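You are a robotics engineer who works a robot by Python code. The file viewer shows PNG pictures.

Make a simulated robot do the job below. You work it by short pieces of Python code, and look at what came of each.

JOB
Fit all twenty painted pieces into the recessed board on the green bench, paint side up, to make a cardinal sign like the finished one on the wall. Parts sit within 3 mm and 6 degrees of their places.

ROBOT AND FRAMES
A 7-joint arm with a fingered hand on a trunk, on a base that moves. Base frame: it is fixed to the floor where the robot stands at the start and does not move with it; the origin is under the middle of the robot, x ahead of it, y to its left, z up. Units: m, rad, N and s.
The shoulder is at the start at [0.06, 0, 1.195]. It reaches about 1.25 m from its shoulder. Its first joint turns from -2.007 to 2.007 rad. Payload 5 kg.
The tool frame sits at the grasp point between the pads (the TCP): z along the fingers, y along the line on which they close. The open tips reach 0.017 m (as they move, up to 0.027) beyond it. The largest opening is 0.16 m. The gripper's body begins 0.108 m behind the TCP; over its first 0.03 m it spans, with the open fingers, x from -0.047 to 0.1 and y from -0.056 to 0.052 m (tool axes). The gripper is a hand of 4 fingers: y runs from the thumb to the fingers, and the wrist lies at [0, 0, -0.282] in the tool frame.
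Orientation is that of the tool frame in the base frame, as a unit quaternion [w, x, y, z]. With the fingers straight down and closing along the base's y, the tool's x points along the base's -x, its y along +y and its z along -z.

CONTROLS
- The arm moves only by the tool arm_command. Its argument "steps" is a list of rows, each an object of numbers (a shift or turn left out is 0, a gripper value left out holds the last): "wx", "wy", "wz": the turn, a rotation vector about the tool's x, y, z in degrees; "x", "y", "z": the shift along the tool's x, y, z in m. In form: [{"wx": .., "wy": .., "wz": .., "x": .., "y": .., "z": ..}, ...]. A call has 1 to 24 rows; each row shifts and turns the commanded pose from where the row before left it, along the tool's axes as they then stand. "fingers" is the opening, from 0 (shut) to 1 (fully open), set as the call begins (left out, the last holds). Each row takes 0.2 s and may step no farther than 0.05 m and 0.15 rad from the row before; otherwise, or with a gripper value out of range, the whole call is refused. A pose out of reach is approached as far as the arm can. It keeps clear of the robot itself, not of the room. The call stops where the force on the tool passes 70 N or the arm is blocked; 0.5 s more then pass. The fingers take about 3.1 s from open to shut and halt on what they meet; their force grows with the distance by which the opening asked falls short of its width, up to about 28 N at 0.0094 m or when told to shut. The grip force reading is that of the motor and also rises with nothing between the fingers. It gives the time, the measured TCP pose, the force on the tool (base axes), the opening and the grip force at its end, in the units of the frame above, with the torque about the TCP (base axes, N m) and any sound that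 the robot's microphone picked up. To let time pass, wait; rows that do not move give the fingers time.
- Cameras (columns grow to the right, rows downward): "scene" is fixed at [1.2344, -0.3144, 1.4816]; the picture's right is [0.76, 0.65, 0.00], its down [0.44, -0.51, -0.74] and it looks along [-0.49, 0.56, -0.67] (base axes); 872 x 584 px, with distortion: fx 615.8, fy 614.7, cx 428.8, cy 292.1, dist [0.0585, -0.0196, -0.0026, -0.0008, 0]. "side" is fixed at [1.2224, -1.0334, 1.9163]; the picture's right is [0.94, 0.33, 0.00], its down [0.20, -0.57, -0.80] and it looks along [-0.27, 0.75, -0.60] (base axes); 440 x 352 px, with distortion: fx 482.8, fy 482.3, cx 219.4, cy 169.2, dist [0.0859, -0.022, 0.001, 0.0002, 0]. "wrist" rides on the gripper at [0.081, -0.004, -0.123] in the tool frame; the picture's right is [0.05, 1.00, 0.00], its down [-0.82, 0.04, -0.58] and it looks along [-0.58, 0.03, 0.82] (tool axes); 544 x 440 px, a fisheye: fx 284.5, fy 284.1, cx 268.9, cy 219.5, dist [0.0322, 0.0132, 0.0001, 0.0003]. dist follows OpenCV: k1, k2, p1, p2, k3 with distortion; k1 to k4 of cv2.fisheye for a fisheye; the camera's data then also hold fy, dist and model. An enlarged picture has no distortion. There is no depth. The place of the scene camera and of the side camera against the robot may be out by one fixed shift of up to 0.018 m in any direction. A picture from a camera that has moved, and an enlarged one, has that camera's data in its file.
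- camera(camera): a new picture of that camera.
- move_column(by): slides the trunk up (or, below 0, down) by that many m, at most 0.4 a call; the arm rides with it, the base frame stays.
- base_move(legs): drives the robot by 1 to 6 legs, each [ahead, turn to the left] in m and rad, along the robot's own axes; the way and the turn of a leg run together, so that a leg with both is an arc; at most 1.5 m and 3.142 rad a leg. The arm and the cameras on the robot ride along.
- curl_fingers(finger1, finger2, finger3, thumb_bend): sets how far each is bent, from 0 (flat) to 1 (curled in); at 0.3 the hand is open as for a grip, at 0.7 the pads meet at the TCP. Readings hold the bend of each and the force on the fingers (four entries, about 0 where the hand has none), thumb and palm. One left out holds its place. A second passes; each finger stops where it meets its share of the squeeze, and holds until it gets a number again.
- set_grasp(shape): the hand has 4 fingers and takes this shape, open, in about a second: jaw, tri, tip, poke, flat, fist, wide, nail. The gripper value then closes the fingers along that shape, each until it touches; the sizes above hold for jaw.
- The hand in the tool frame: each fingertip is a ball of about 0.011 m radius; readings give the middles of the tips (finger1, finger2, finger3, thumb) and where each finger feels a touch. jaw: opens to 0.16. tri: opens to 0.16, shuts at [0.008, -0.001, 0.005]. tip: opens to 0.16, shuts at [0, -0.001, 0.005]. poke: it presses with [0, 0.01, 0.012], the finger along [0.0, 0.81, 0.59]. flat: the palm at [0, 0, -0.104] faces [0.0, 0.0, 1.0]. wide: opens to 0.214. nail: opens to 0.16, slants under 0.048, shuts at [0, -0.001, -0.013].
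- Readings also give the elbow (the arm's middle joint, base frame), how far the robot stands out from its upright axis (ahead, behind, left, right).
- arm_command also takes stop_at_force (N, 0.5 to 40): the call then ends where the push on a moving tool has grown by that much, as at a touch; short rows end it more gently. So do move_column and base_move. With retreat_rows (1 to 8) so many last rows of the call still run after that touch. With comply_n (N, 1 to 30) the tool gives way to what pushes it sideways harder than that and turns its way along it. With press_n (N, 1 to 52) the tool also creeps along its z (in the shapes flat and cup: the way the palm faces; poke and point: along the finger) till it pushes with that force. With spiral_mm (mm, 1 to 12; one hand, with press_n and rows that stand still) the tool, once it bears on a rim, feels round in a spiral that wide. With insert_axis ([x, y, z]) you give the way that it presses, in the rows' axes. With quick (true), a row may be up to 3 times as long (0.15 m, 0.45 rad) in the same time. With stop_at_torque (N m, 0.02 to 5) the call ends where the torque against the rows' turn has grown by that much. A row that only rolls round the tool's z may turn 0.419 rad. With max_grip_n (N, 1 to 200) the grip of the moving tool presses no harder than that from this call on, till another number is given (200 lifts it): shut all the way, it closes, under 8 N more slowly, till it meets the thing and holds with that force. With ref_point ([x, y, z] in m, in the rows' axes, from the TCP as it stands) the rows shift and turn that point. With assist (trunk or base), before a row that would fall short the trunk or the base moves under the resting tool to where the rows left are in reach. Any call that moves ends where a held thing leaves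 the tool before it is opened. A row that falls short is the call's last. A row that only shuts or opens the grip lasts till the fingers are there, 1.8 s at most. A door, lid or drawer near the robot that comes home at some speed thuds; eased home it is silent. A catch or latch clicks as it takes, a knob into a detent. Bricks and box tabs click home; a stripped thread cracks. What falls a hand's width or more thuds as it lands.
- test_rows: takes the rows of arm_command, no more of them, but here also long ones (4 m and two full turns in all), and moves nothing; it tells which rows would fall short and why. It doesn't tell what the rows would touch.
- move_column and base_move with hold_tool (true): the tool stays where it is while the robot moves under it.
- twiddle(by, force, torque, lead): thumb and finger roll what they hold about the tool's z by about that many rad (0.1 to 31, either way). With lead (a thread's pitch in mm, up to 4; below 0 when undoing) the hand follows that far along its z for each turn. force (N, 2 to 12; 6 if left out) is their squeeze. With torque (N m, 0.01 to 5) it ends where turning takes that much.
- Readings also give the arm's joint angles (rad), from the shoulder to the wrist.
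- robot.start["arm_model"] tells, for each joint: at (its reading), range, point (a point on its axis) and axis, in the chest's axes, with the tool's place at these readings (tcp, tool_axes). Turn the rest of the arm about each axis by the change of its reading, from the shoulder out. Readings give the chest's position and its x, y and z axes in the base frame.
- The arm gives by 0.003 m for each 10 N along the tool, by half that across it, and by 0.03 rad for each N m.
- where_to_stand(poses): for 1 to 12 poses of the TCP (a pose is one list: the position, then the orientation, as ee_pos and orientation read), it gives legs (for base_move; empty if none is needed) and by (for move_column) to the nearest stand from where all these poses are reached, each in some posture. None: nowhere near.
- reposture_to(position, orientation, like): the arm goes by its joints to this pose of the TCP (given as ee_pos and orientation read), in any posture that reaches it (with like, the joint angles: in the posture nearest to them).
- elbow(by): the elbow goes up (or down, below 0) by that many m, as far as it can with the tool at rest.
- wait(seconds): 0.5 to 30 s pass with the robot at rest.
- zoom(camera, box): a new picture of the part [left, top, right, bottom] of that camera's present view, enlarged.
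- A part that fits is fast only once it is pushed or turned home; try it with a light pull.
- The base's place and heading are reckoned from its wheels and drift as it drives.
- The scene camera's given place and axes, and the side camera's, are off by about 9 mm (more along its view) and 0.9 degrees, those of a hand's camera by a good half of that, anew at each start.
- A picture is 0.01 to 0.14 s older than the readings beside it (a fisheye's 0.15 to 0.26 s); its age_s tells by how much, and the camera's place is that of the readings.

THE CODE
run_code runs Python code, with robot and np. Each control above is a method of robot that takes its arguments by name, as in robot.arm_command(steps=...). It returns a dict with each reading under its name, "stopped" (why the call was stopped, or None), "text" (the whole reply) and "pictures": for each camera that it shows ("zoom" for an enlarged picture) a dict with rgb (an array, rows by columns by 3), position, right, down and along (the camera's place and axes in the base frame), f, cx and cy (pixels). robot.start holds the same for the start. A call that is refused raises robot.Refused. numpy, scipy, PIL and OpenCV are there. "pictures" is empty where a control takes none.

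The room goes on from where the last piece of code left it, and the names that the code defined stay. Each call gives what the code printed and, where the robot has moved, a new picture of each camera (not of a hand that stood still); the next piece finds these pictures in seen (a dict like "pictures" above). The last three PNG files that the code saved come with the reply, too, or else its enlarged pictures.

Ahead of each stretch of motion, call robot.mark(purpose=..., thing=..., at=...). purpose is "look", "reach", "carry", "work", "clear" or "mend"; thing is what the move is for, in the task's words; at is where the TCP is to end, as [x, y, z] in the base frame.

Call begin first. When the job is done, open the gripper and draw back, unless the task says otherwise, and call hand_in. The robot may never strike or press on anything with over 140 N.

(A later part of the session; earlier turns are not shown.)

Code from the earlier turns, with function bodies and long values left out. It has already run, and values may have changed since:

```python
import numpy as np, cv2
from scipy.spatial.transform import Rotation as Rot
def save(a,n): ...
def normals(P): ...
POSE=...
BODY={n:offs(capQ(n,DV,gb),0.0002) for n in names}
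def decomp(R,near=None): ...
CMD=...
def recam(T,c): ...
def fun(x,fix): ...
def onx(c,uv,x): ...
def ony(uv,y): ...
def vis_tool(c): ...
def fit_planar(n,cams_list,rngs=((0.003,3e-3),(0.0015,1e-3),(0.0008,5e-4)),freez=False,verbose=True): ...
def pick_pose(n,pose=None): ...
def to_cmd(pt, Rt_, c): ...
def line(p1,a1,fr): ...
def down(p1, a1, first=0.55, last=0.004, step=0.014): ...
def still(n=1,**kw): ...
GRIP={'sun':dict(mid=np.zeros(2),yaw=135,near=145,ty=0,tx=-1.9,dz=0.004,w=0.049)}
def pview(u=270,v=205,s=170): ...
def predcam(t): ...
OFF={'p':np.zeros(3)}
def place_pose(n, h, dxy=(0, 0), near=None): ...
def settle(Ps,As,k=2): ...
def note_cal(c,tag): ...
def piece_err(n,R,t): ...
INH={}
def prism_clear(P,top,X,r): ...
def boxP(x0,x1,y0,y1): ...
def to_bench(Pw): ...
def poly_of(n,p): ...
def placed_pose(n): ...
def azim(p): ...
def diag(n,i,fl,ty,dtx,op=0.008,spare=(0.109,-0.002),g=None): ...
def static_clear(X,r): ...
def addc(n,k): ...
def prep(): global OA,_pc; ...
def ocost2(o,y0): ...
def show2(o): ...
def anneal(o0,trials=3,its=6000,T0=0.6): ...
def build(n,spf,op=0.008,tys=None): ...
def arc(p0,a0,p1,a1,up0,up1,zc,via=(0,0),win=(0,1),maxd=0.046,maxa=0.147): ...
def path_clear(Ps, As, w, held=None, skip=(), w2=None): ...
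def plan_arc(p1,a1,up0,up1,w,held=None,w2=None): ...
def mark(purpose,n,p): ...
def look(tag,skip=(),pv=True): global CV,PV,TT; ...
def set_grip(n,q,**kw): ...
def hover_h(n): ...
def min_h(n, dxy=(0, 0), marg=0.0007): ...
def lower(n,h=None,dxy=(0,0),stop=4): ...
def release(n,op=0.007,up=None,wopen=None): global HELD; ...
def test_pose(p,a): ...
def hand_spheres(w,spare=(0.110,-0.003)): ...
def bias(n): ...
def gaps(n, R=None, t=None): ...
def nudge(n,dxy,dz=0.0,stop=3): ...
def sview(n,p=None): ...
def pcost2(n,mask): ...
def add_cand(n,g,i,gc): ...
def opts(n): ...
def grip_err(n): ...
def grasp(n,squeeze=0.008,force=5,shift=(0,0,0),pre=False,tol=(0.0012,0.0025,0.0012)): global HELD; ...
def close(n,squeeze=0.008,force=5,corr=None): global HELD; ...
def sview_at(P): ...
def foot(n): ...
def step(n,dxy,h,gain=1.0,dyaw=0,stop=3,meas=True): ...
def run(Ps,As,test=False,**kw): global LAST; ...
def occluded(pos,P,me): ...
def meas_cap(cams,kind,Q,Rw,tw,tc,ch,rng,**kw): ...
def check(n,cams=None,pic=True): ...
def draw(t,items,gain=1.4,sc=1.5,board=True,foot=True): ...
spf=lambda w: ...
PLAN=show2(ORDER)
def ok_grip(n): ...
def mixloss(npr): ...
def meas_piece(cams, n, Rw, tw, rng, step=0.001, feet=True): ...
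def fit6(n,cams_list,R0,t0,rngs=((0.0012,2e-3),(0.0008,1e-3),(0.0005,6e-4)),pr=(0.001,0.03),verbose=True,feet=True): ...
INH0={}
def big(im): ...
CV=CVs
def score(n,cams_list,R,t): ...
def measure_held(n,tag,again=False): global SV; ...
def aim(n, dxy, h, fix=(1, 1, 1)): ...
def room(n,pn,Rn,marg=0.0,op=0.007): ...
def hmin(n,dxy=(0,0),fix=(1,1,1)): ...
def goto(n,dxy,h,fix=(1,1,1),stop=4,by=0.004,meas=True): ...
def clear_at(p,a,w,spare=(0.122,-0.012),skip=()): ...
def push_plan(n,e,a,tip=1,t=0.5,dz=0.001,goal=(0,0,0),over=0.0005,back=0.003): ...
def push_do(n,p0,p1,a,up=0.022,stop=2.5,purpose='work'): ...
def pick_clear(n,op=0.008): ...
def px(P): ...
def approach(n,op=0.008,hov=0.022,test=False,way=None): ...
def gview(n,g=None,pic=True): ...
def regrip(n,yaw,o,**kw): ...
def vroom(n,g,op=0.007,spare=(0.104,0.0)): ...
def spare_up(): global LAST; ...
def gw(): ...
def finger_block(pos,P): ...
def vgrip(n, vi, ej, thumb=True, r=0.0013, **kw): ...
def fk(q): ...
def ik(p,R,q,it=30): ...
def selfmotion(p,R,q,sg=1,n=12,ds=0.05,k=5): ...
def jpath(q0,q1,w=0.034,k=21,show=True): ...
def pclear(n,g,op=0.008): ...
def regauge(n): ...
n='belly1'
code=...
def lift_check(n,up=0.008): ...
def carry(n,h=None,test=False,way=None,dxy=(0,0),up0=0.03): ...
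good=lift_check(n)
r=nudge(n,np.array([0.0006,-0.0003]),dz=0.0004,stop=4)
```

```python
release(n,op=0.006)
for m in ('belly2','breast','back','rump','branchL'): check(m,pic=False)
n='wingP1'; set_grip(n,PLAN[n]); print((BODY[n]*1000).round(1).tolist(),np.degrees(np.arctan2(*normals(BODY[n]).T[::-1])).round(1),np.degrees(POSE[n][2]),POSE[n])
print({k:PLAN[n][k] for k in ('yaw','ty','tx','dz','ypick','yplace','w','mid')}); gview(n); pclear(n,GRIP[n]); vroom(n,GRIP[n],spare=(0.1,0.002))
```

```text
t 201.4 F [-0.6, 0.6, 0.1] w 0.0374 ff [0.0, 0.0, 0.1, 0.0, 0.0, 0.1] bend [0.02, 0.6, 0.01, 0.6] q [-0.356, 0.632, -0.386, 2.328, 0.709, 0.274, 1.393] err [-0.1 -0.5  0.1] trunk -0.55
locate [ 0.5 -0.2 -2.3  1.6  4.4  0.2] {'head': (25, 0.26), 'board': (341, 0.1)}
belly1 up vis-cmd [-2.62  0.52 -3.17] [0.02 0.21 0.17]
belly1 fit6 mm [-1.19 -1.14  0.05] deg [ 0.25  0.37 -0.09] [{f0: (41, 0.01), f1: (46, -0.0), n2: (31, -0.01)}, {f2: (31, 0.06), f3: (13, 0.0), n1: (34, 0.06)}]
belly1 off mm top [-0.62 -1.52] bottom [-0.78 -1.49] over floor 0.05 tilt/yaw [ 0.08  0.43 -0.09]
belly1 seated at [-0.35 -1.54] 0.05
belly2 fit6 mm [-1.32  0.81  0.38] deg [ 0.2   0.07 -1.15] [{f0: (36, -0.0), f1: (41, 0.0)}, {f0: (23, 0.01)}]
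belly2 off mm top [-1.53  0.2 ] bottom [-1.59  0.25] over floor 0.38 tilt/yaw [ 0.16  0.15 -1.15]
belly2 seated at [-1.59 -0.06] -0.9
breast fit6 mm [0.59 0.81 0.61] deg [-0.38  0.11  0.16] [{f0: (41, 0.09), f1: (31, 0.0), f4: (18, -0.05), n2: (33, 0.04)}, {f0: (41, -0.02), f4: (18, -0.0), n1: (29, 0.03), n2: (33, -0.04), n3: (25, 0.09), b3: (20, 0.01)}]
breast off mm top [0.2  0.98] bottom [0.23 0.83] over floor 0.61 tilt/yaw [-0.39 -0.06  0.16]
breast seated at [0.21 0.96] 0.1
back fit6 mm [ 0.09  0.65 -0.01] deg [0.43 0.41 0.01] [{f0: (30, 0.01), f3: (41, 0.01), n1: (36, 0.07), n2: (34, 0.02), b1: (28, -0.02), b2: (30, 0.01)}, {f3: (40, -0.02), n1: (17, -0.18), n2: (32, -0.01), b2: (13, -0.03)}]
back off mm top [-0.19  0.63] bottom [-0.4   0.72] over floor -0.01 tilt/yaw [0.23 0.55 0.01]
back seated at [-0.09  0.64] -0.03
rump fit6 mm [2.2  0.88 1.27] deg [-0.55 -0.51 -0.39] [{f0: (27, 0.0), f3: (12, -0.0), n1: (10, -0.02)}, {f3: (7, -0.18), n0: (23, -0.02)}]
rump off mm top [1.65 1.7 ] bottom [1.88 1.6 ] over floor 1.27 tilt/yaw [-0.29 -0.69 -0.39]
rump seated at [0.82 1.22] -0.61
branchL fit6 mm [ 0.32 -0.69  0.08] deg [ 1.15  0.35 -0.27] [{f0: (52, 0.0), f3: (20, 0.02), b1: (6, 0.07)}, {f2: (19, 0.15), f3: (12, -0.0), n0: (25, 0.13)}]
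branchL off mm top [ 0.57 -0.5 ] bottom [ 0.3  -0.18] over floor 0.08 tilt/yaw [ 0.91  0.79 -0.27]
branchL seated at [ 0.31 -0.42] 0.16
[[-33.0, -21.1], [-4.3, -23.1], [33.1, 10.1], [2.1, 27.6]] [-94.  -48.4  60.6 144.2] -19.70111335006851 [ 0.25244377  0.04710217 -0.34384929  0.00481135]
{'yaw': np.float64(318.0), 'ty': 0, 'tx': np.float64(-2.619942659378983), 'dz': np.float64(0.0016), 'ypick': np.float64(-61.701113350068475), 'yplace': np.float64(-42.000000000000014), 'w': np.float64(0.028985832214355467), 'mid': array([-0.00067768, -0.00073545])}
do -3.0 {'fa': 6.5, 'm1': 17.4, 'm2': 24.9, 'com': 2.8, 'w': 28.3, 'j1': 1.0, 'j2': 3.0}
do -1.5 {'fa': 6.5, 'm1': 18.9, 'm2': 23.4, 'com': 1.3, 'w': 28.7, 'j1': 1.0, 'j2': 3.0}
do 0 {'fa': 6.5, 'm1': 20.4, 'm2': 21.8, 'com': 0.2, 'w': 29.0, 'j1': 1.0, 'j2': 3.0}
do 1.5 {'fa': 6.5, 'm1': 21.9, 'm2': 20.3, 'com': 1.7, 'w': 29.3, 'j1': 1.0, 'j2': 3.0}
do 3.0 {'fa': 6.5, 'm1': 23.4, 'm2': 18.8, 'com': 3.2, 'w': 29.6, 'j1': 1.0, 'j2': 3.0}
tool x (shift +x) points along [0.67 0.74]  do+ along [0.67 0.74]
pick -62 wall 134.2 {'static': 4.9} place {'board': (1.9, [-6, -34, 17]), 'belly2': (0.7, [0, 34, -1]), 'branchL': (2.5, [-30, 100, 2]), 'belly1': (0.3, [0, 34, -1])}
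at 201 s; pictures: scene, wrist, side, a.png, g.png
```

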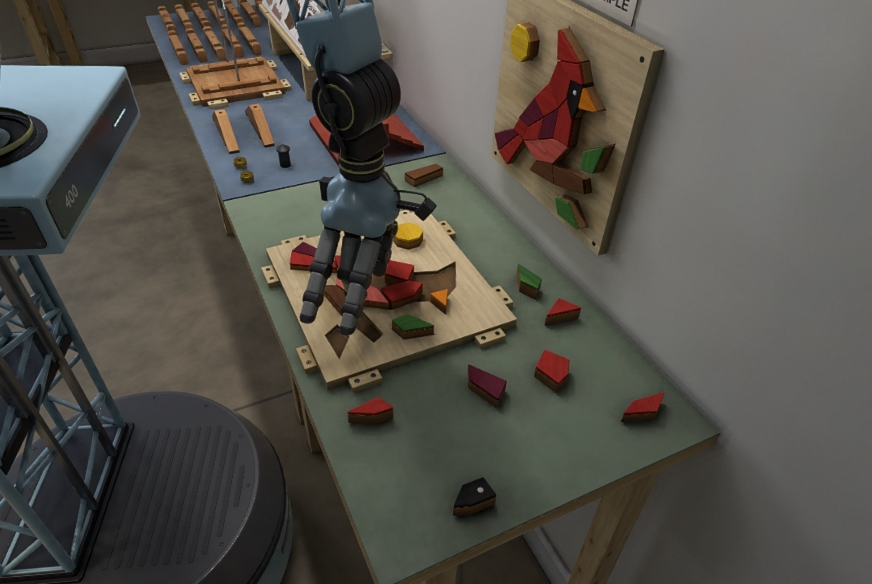

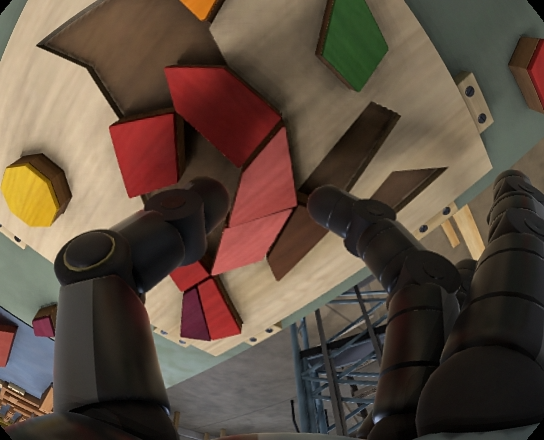

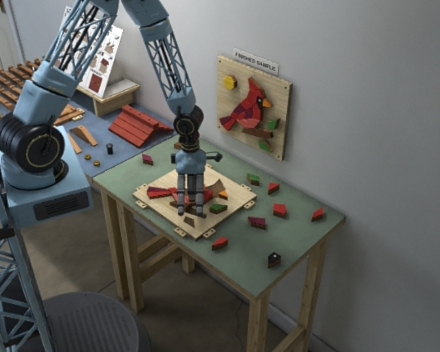

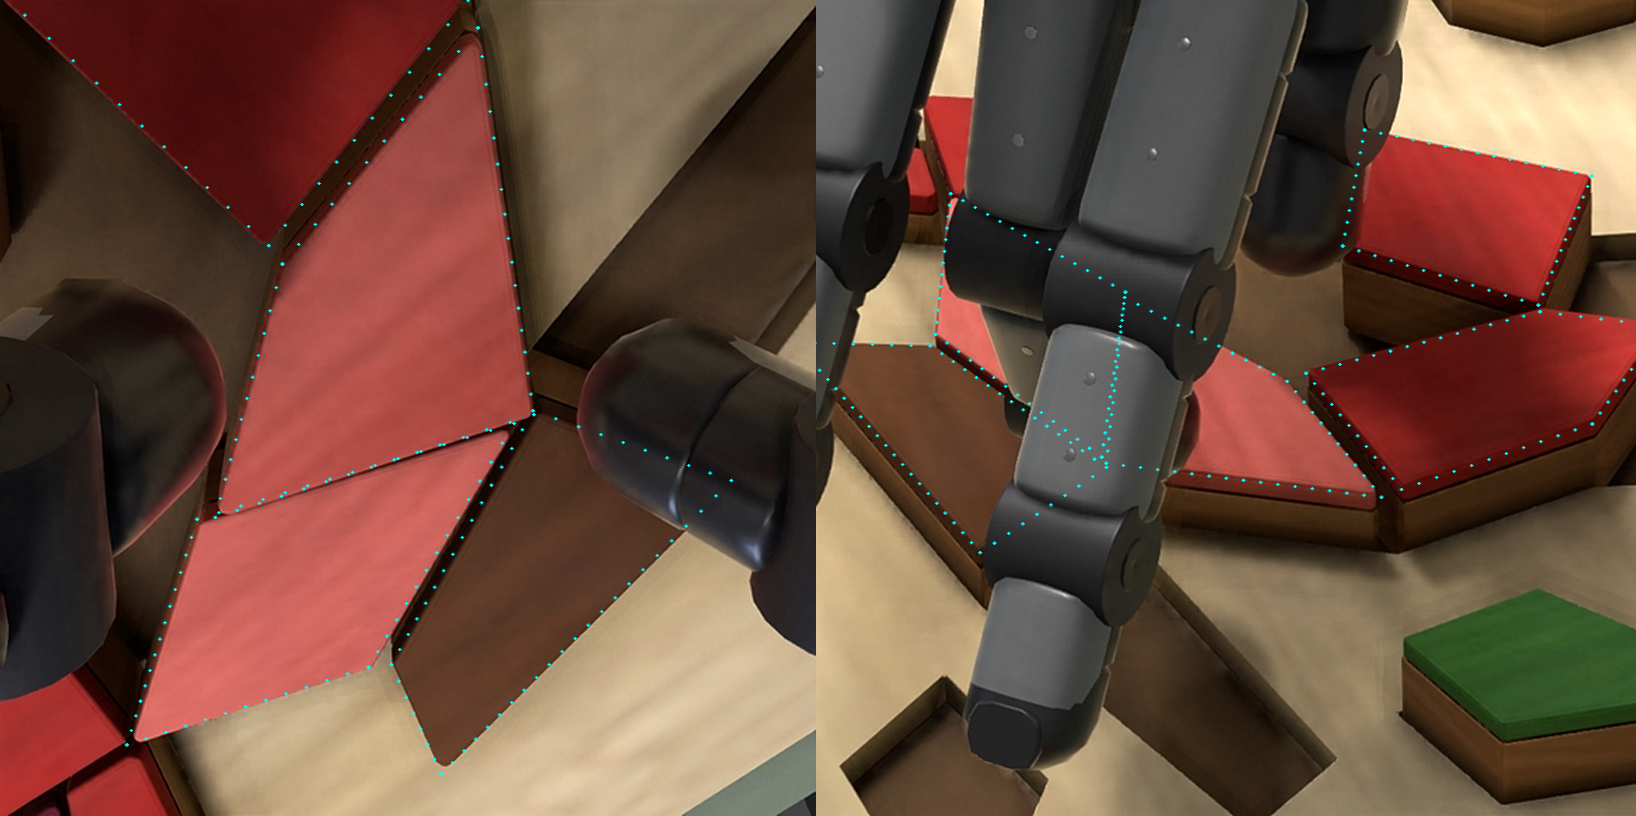

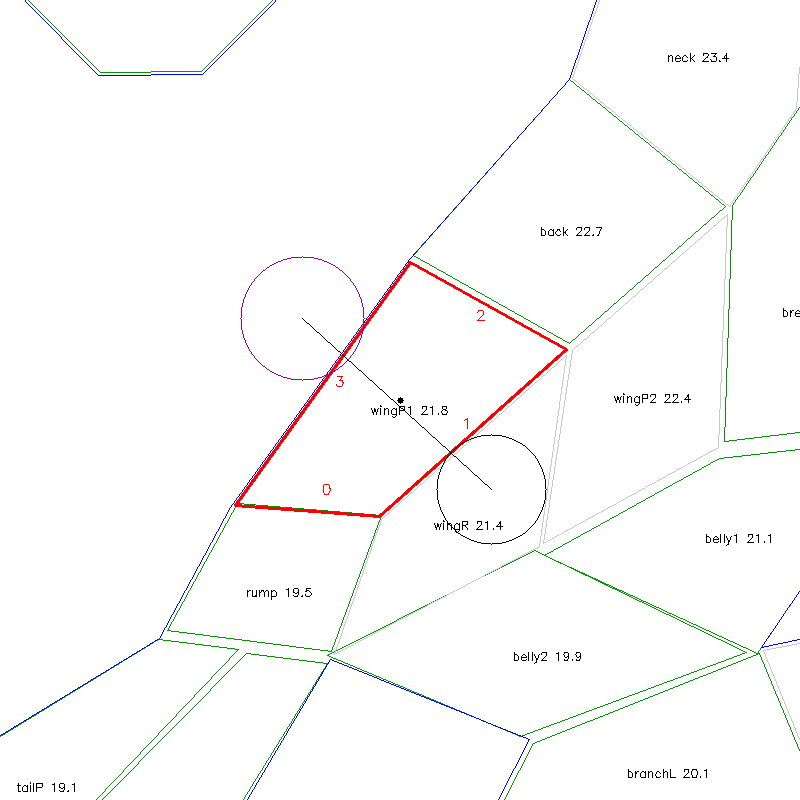

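```python
GRIP[n]['dz']=0.0021
OFF['p']=np.array([-0.0025,-0.001,-0.0018])
if approach(n,test=True): approach(n)
```

```text
path rows 10 clear low 15.3 wall 134.2 ((0, 0), 0)
10 every row is in reach

path rows 10 clear low 15.3 wall 134.2 ((0, 0), 0)
t 203.8 F [-0.2, 1.6, -0.6] w 0.0359 ff [0.0, 0.1, 0.0, 0.0, 0.1, 0.0] bend [0.02, 0.61, 0.01, 0.61] q [-0.134, 0.887, -0.539, 1.838, 0.663, 0.627, 1.491] err [-0.5 -0.4 -1.8] trunk -0.55
locate [ 0.1 -0.2 -0.4 -2.3  6.1  0.3] {'mask': (40, 0.13), 'neck': (48, 0.37), 'crest': (14, 0.45), 'board': (40, 0.06)}
wingP1 hover vis-cmd [-3.11 -1.46 -1.71] [ 0.03  0.36 -0.11]
wingP1 moved mm [0.05 0.26 0.27] deg -0.03 edges [[15, 30, 20, 36]] res 0.14
at 204 s; pictures: scene, wrist, side, a.png
```

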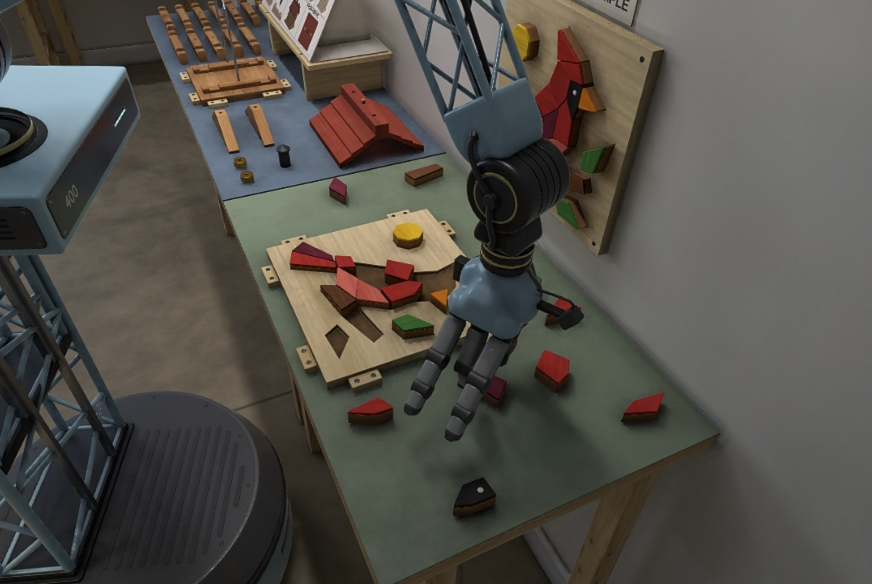

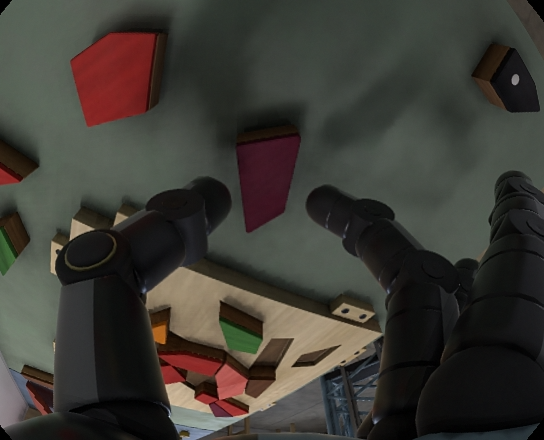

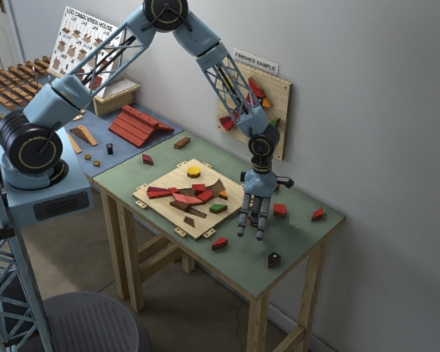

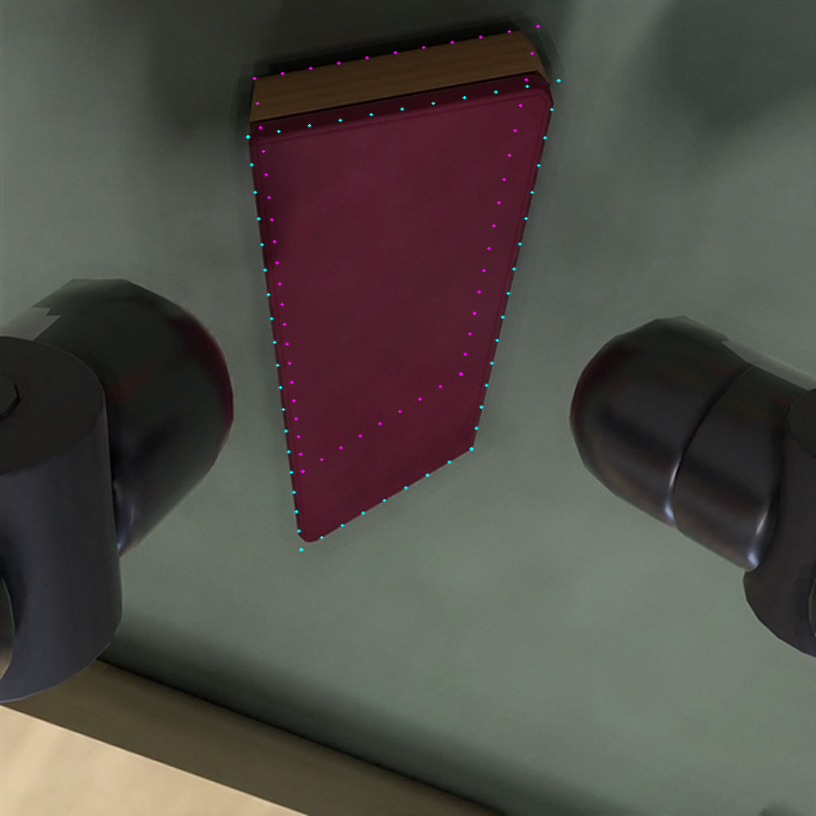

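```python
grasp(n,shift=(0,0,0.0004))
if ok_grip(n):
    OFF['p']=np.array([-0.0025,-0.0005,-0.001]); d=(0.0004,0.0004)
    if carry(n,test=True,dxy=d): carry(n,dxy=d); hmin(n); print(bias(n))
```

```text
step mm [  0.8   0.7 -22.2]
t 205.2 F [0.4, 0.4, 0.0] w 0.0359 ff [0.0, 0.0, 0.0, 0.0, 0.0, 0.1] bend [0.02, 0.61, 0.01, 0.61] q [-0.115, 0.916, -0.51, 1.834, 0.688, 0.588, 1.473] err [-2.1 -0.7 -1.5] trunk -0.55
t 206.5 F [1.0, -0.8, -0.7] w 0.0268 ff [0.0, 3.6, 0.0, 0.1, 3.6, 0.0] bend [0.13, 0.64, 0.12, 0.63] q [-0.115, 0.916, -0.51, 1.836, 0.688, 0.586, 1.471] err [-2.1 -0.9 -1.3] trunk -0.55
bend [0.13, 0.64, 0.12, 0.63] [[0.0302, 0.1103, -0.0038], [0.0, 0.0222, 0.0062], [-0.0302, 0.1132, -0.0047], [0.0001, -0.0262, 0.0047]] [None, [0.0007, 0.0144, 0.0056], None, [0.0011, -0.0147, 0.0041]]
locate [ 0.2  1.3 -1.  -1.   4.1  0.5] {'mask': (22, 0.28), 'neck': (48, 0.32), 'board': (32, 0.27)}
wingP1 grip vis-cmd [-3.41 -0.31 -2.41] [ 0.04  0.24 -0.04]
wingP1 moved mm [-1.04  0.9   0.02] deg 0.14 edges [[15, 30, 20, 36]] res 0.35
wingP1 fit6 mm [0.3  0.13 0.8 ] deg [-0.01  0.09  0.05] [{f0: (23, 0.01), f1: (35, 0.01), f3: (42, 0.01), n2: (30, -0.0), b2: (30, 0.0)}]
balls in piece frame mm [[16.3, -16.1, -4.1], [-19.5, 16.4, -4.8]]
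grip error mm (x side, y along pinch, z down) [0.29 0.1  1.12] deg [-0.13 -0.12  0.07]
path rows 12 clear low 17.8 wall 134.2 ((0, 0), 0)
12 every row is in reach

path rows 12 clear low 17.8 wall 134.2 ((0, 0), 0)
t 209.4 F [0.7, 0.5, -0.2] w 0.0256 ff [0.0, 3.6, 0.0, 0.0, 3.7, 0.0] bend [0.23, 0.64, 0.22, 0.63] q [-0.517, 0.649, -0.396, 2.295, 0.67, 0.326, 1.497] err [-1.8 -0.1  0. ] trunk -0.55
locate [-0.5  1.2 -1.1 -0.8  6.1 -1.2] {'wingP2': (24, 0.81), 'board': (277, 0.13)}
wingP1 over vis-cmd [-3.73  0.71 -1.71] [-0.05  0.34  0.1 ]
starts [(107, 0), (59, -4), (55, 4), (16, 99)]
wingP1 fit6 mm [ 0.21  0.16 -0.06] deg [-1.33  0.26  0.08] [{f0: (23, 0.01), f1: (37, 0.01), f3: (43, 0.0), n2: (30, -0.0), b2: (30, 0.0)}, {f3: (12, -0.06), n1: (12, -0.04)}]
wingP1 off mm top [1.13 3.59] bottom [0.29 2.47] over floor 27.5 tilt/yaw [-2.96  2.2  -0.6 ]
in-hand drift mm [ 3.5  -0.02  0.52] deg [-0.45 -3.35  0.39]
gaps {'wall': -1.0, 'rump': 2.45, 'back': -1.01}
hand touches at foot height {'board': (4.1, [-6, -33, 17]), 'belly2': (3.8, [0, 33, -1]), 'branchL': (5.1, [-30, 101, 2]), 'belly1': (2.6, [0, 33, -1])}
[-0.5627879   0.39257939]
at 209 s; pictures: scene, wrist, side, a.png
```

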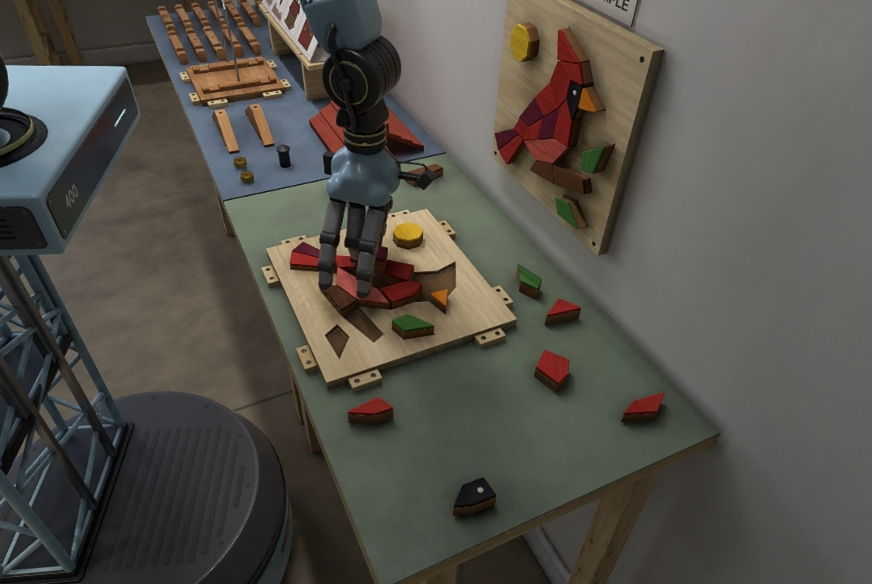

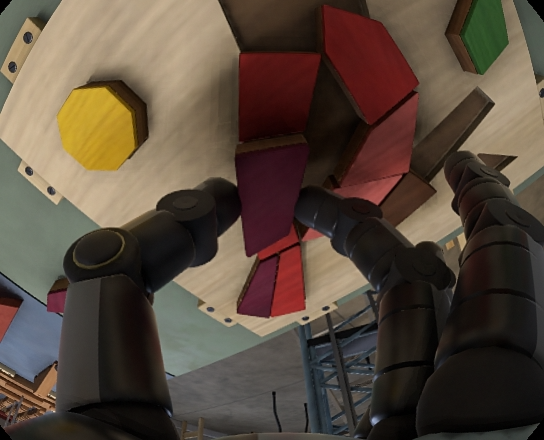

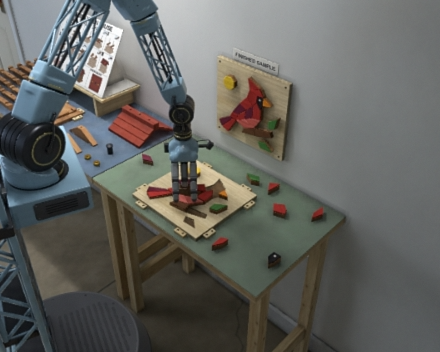

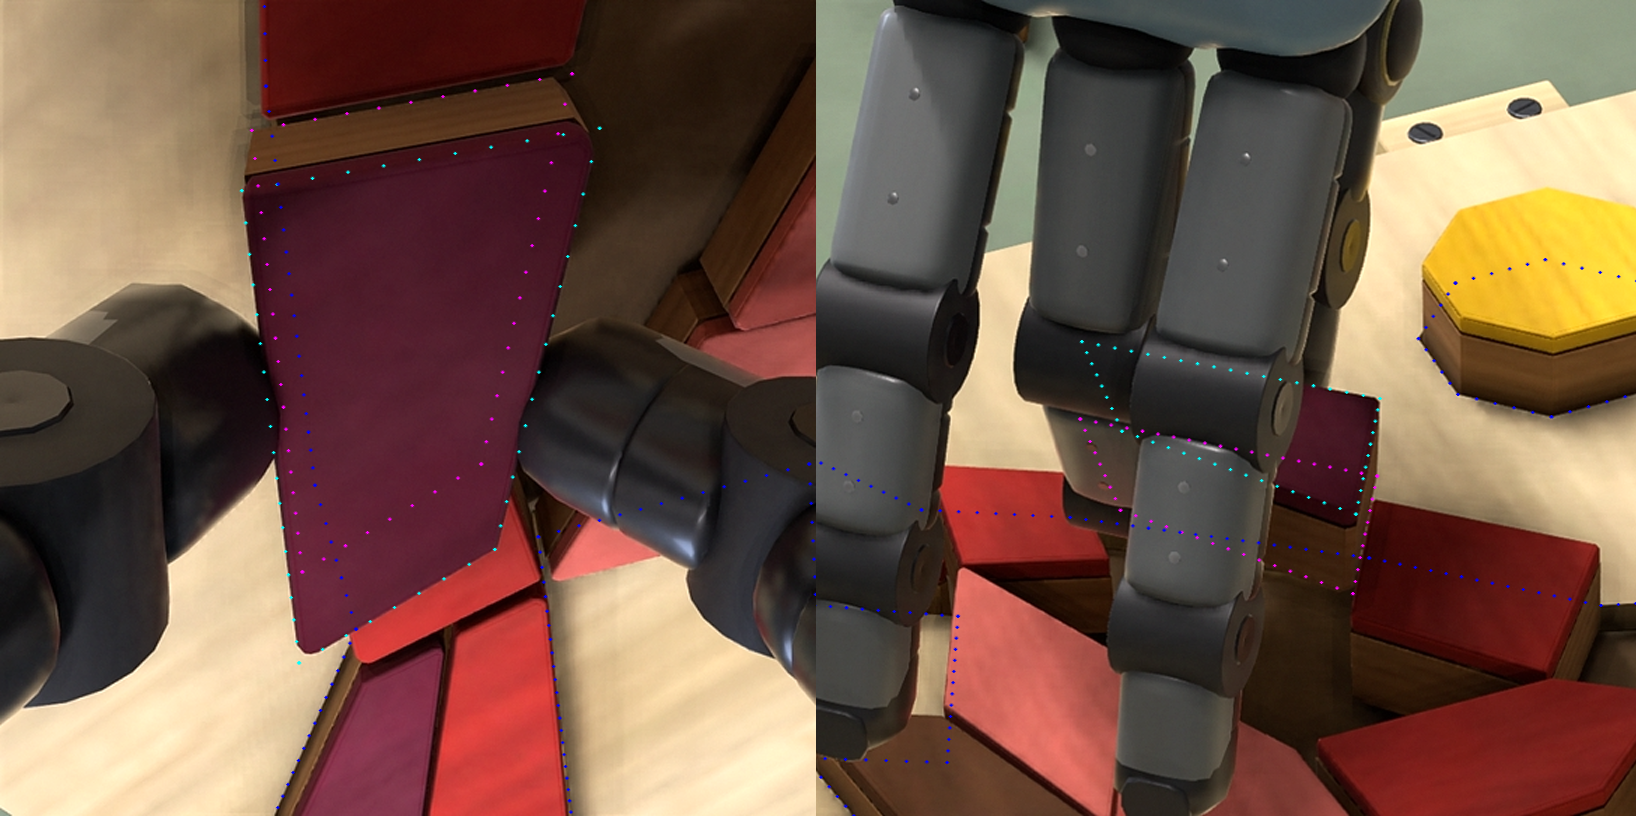

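```python
r=goto(n,(0.0003,0.0005),0.0238,fix=(1,1,0.5),by=0.003); hmin(n,(0,0.0005),(0,0,0))
```

```text
step mm [-2.11 -2.51 -3.95] deg [ 0.45 -3.68  0.17]
t 210.5 F [-0.5, 0.9, -0.2] w 0.0256 ff [0.0, 3.8, 0.0, 0.0, 3.7, 0.0] bend [0.23, 0.64, 0.22, 0.63] q [-0.503, 0.639, -0.354, 2.337, 0.702, 0.213, 1.471] err [-0.3  0.2 -0.9] trunk -0.55
mean F [-0.12, 0.01, 0.2] touch [None, [0.0007, 0.0135, 0.0057], None, [0.0011, -0.0154, 0.0041]]
locate [ 1.7 -0.3 -0.4 -1.7  1.3 -1.4] {'wingP2': (22, 1.57), 'board': (273, 0.11)}
wingP1 down vis-cmd [-2.21  0.25 -1.97] [-0.07  0.11 -0.06]
starts [(141, -2), (140, 0), (138, 2), (137, 99)]
wingP1 fit6 mm [-0.03 -0.   -0.12] deg [-0.25 -0.07  0.02] [{f0: (23, 0.01), f1: (37, 0.05), f3: (43, 0.02), n2: (30, -0.02), b2: (30, 0.02)}, {f3: (15, -0.11), n1: (6, -0.0), n2: (4, 0.15)}]
wingP1 off mm top [1.81 0.72] bottom [1.97 0.6 ] over floor 23.38 tilt/yaw [-0.33 -0.43 -0.02]
in-hand drift mm [-0.05 -0.02  0.17] deg [-0.2  -0.19 -0.02]
gaps {'wall': 1.76, 'rump': 0.29, 'back': -0.09}
hand touches at foot height {'board': (4.1, [-6, -33, 17]), 'belly2': (3.0, [0, 33, -1]), 'branchL': (5.1, [-30, 101, 2]), 'belly1': (1.5, [0, 33, -1])}
at 211 s; pictures: scene, wrist, side, a.png
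```

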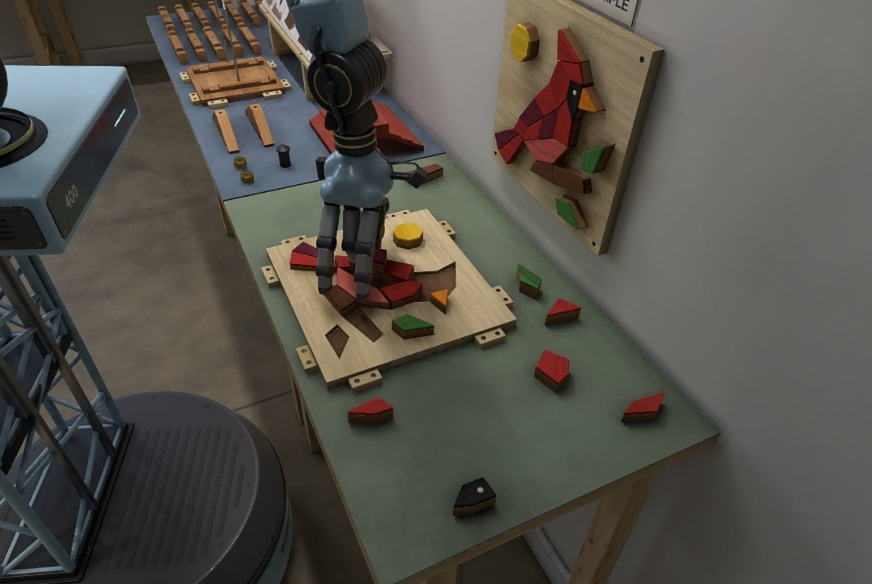

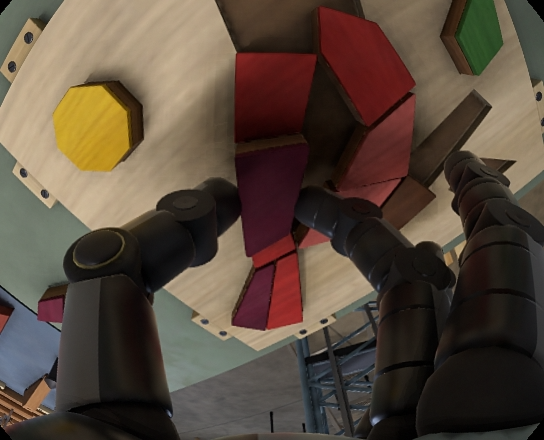

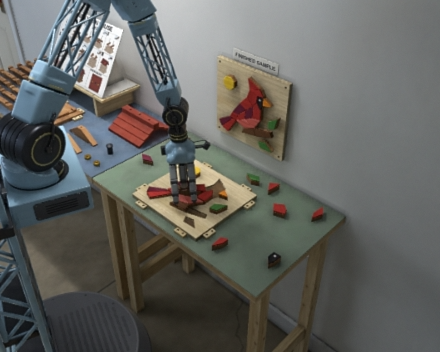

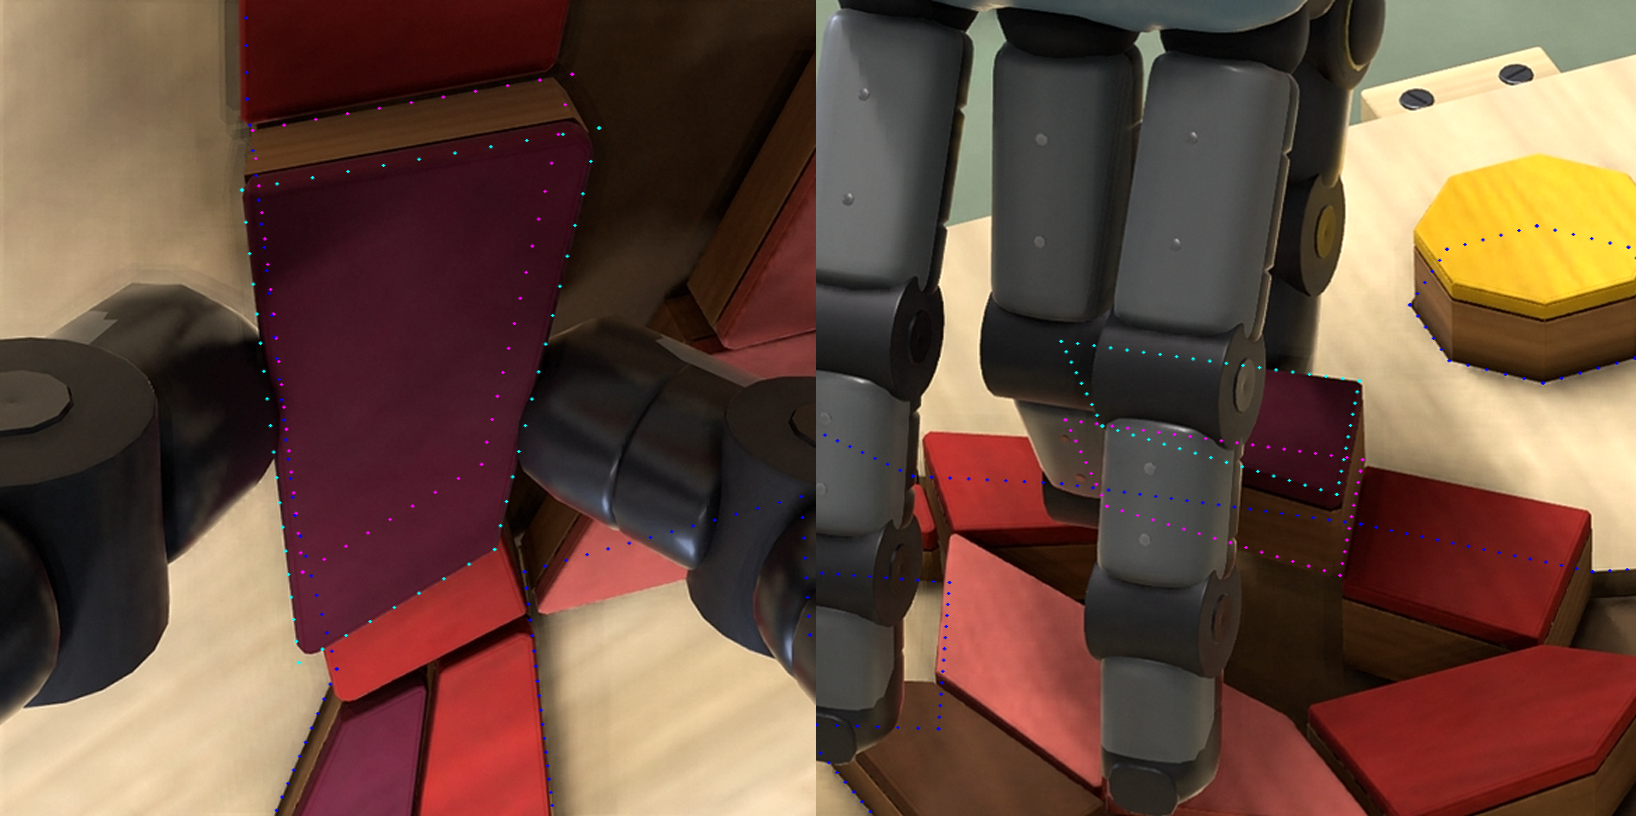

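```python
r=goto(n,(0.0001,0.0002),0.0052,fix=(0,0,0),by=0.004); hmin(n,(-0.0003,0.0002),(0,0,0)); print(r['finger forces'])
```

```text
step mm [ -1.87   0.4  -18.18] deg [0. 0. 0.]
t 212.3 F [-1.1, -0.9, 0.1] w 0.0256 ff [0.1, 3.6, 0.0, 0.0, 3.6, 0.0] bend [0.23, 0.64, 0.22, 0.63] q [-0.463, 0.67, -0.3, 2.335, 0.726, 0.171, 1.452] err [-1.  -0.7 -0.4] trunk -0.55
mean F [0.37, -0.14, 0.07] touch [None, [0.0003, 0.0135, 0.0058], None, [0.0018, -0.0144, 0.0051]]
locate [-0.4  0.4  0.4 -2.8  2.7 -0.5] {'wingP2': (12, 1.79), 'board': (200, 0.1)}
wingP1 down vis-cmd [-2.98  0.34 -1.32] [-0.02  0.21 -0.08]
starts [(119, -2), (113, 0), (110, 2), (98, 99)]
wingP1 fit6 mm [-0.03 -0.01 -0.06] deg [-0.09 -0.01 -0.  ] [{f0: (23, -0.0), f1: (36, 0.03), f3: (43, 0.01), n2: (29, -0.0)}, {f3: (16, -0.0)}]
wingP1 off mm top [-0.89  0.04] bottom [-0.82 -0.27] over floor 5.65 tilt/yaw [-0.81 -0.16  0.07]
in-hand drift mm [-0.11 -0.03  0.19] deg [-0.1  -0.44 -0.06]
gaps {'wall': 0.02, 'rump': -0.83, 'back': 1.98}
hand touches at foot height {'board': (3.9, [-6, -33, 17]), 'belly2': (2.7, [0, 33, -1]), 'branchL': (4.8, [-30, 101, 2]), 'belly1': (1.2, [0, 33, -1])}
[0.1, 3.6, 0.0, 0.0, 3.6, 0.0]
at 212 s; pictures: scene, wrist, side, a.png
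```

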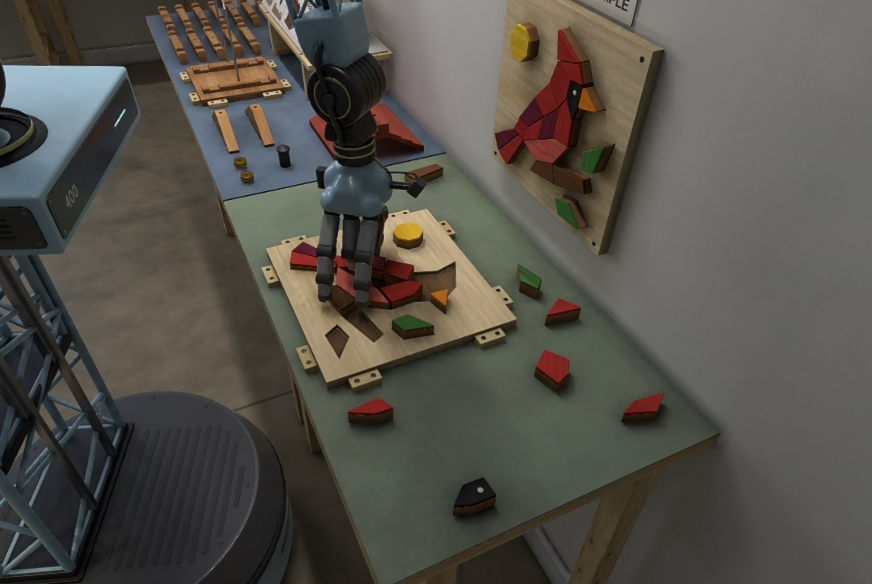

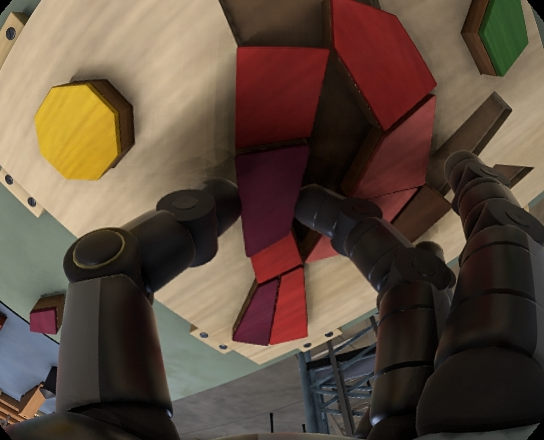

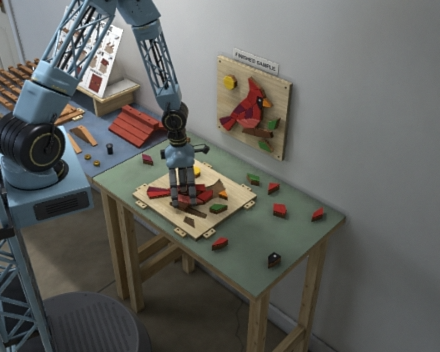

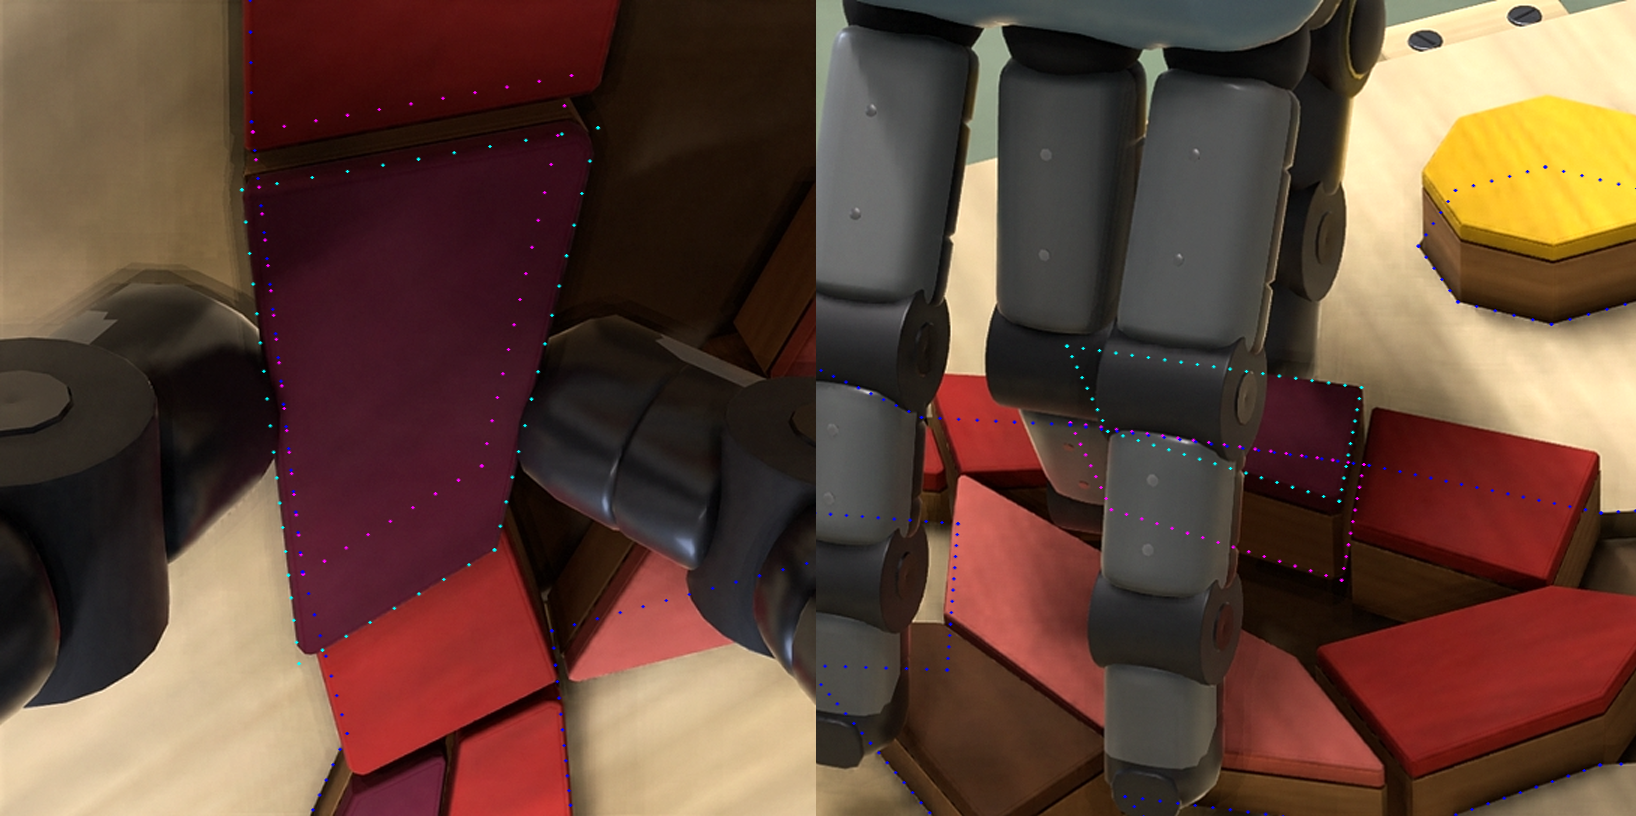

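```python
release(n,op=0.005)
for m in ('rump','back','belly2','belly1','tailR','tailP'): check(m,pic=False)
```

```text
t 214.6 F [-0.6, 0.6, 0.7] w 0.0329 ff [0.0, 0.1, 0.1, 0.0, 0.0, 0.1] bend [0.05, 0.62, 0.02, 0.62] q [-0.524, 0.628, -0.372, 2.342, 0.698, 0.223, 1.48] err [-1.4  0.1 -0.6] trunk -0.55
locate [ 0.5  0.4 -0.7 -2.3  3.3 -1. ] {'wingP2': (11, 0.8), 'board': (322, 0.11)}
wingP1 up vis-cmd [-2.92  0.57 -1.8 ] [-0.05  0.23 -0.05]
wingP1 fit6 mm [-1.79 -0.43 -0.21] deg [ 1.17 -1.31  0.01] [{f0: (23, -0.03), f1: (44, 0.01), f3: (54, 0.0), n2: (30, -0.07)}, {f3: (23, 0.01), n2: (26, 0.16)}]
wingP1 off mm top [-1.45 -1.13] bottom [-1.18 -0.52] over floor -0.2 tilt/yaw [ 1.6  -0.72  0.01]
wingP1 seated at [-1.66 -1.38] 0.34
rump fit6 mm [1.69 0.57 1.14] deg [-0.82  0.1   0.16] [{f0: (27, 0.01), f3: (22, 0.01)}, {f3: (15, -0.27), n0: (24, -0.02), b0: (5, 0.2)}]
rump off mm top [1.31 1.21] bottom [1.39 0.94] over floor 1.14 tilt/yaw [-0.79 -0.25  0.16]
rump seated at [0.8  0.63] 0.39
back fit6 mm [0.15 0.7  0.33] deg [-0.79  0.09  0.15] [{f0: (30, 0.09), f1: (36, -0.0), f2: (34, 0.04), f3: (41, 0.02)}, {f0: (30, 0.02), f3: (41, -0.02), n1: (29, 0.02), n2: (32, 0.01), b2: (13, -0.0)}]
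back off mm top [-0.15  0.71] bottom [-0.05  0.41] over floor 0.33 tilt/yaw [-0.75 -0.24  0.15]
back seated at [-0.13  0.7 ] -0.01
belly2 fit6 mm [-1.33  0.76  0.44] deg [ 0.06 -0.1  -1.08] [{f0: (15, 0.0), f1: (23, 0.0), n3: (9, -0.0)}, {f0: (36, 0.01), f3: (14, 0.0)}]
belly2 off mm top [-1.52  0.15] bottom [-1.5   0.19] over floor 0.44 tilt/yaw [ 0.09 -0.06 -1.08]
belly2 seated at [-1.54  0.1 ] -1.17
belly1 fit6 mm [-0.98 -1.3   0.28] deg [0.21 0.17 0.03] [{f0: (41, 0.02), f1: (46, 0.01), n3: (29, 0.18), b3: (8, -0.08)}, {f2: (31, 0.02), f3: (25, 0.02), n1: (46, 0.08)}]
belly1 off mm top [-0.37 -1.59] bottom [-0.45 -1.55] over floor 0.28 tilt/yaw [0.12 0.24 0.03]
belly1 seated at [-0.32 -1.53] 0.04
tailR fit6 mm [-0.72  0.36  0.07] deg [ 0.77  0.35 -1.06] [{f1: (55, -0.02), n3: (42, -0.48)}, {f0: (27, -0.0), f2: (10, 0.01), f3: (38, 0.01), n1: (37, 0.03)}]
tailR off mm top [-0.81  0.04] bottom [-1.01  0.22] over floor 0.07 tilt/yaw [ 0.56  0.63 -1.06]
tailR seated at [-0.67 -0.06] -1.06
tailP fit6 mm [-0.99  0.09  0.72] deg [ 0.68 -2.01  0.18] [{f1: (43, -0.02), n3: (41, -0.05)}, {f0: (25, -0.04), f2: (10, 0.0), f3: (17, 0.04)}]
tailP off mm top [-0.94 -0.32] bottom [-0.42  0.16] over floor 0.73 tilt/yaw [ 1.44 -1.56  0.18]
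tailP seated at [-1.17 -0.7 ] -0.18
at 215 s; pictures: scene, wrist, side, a.png
```

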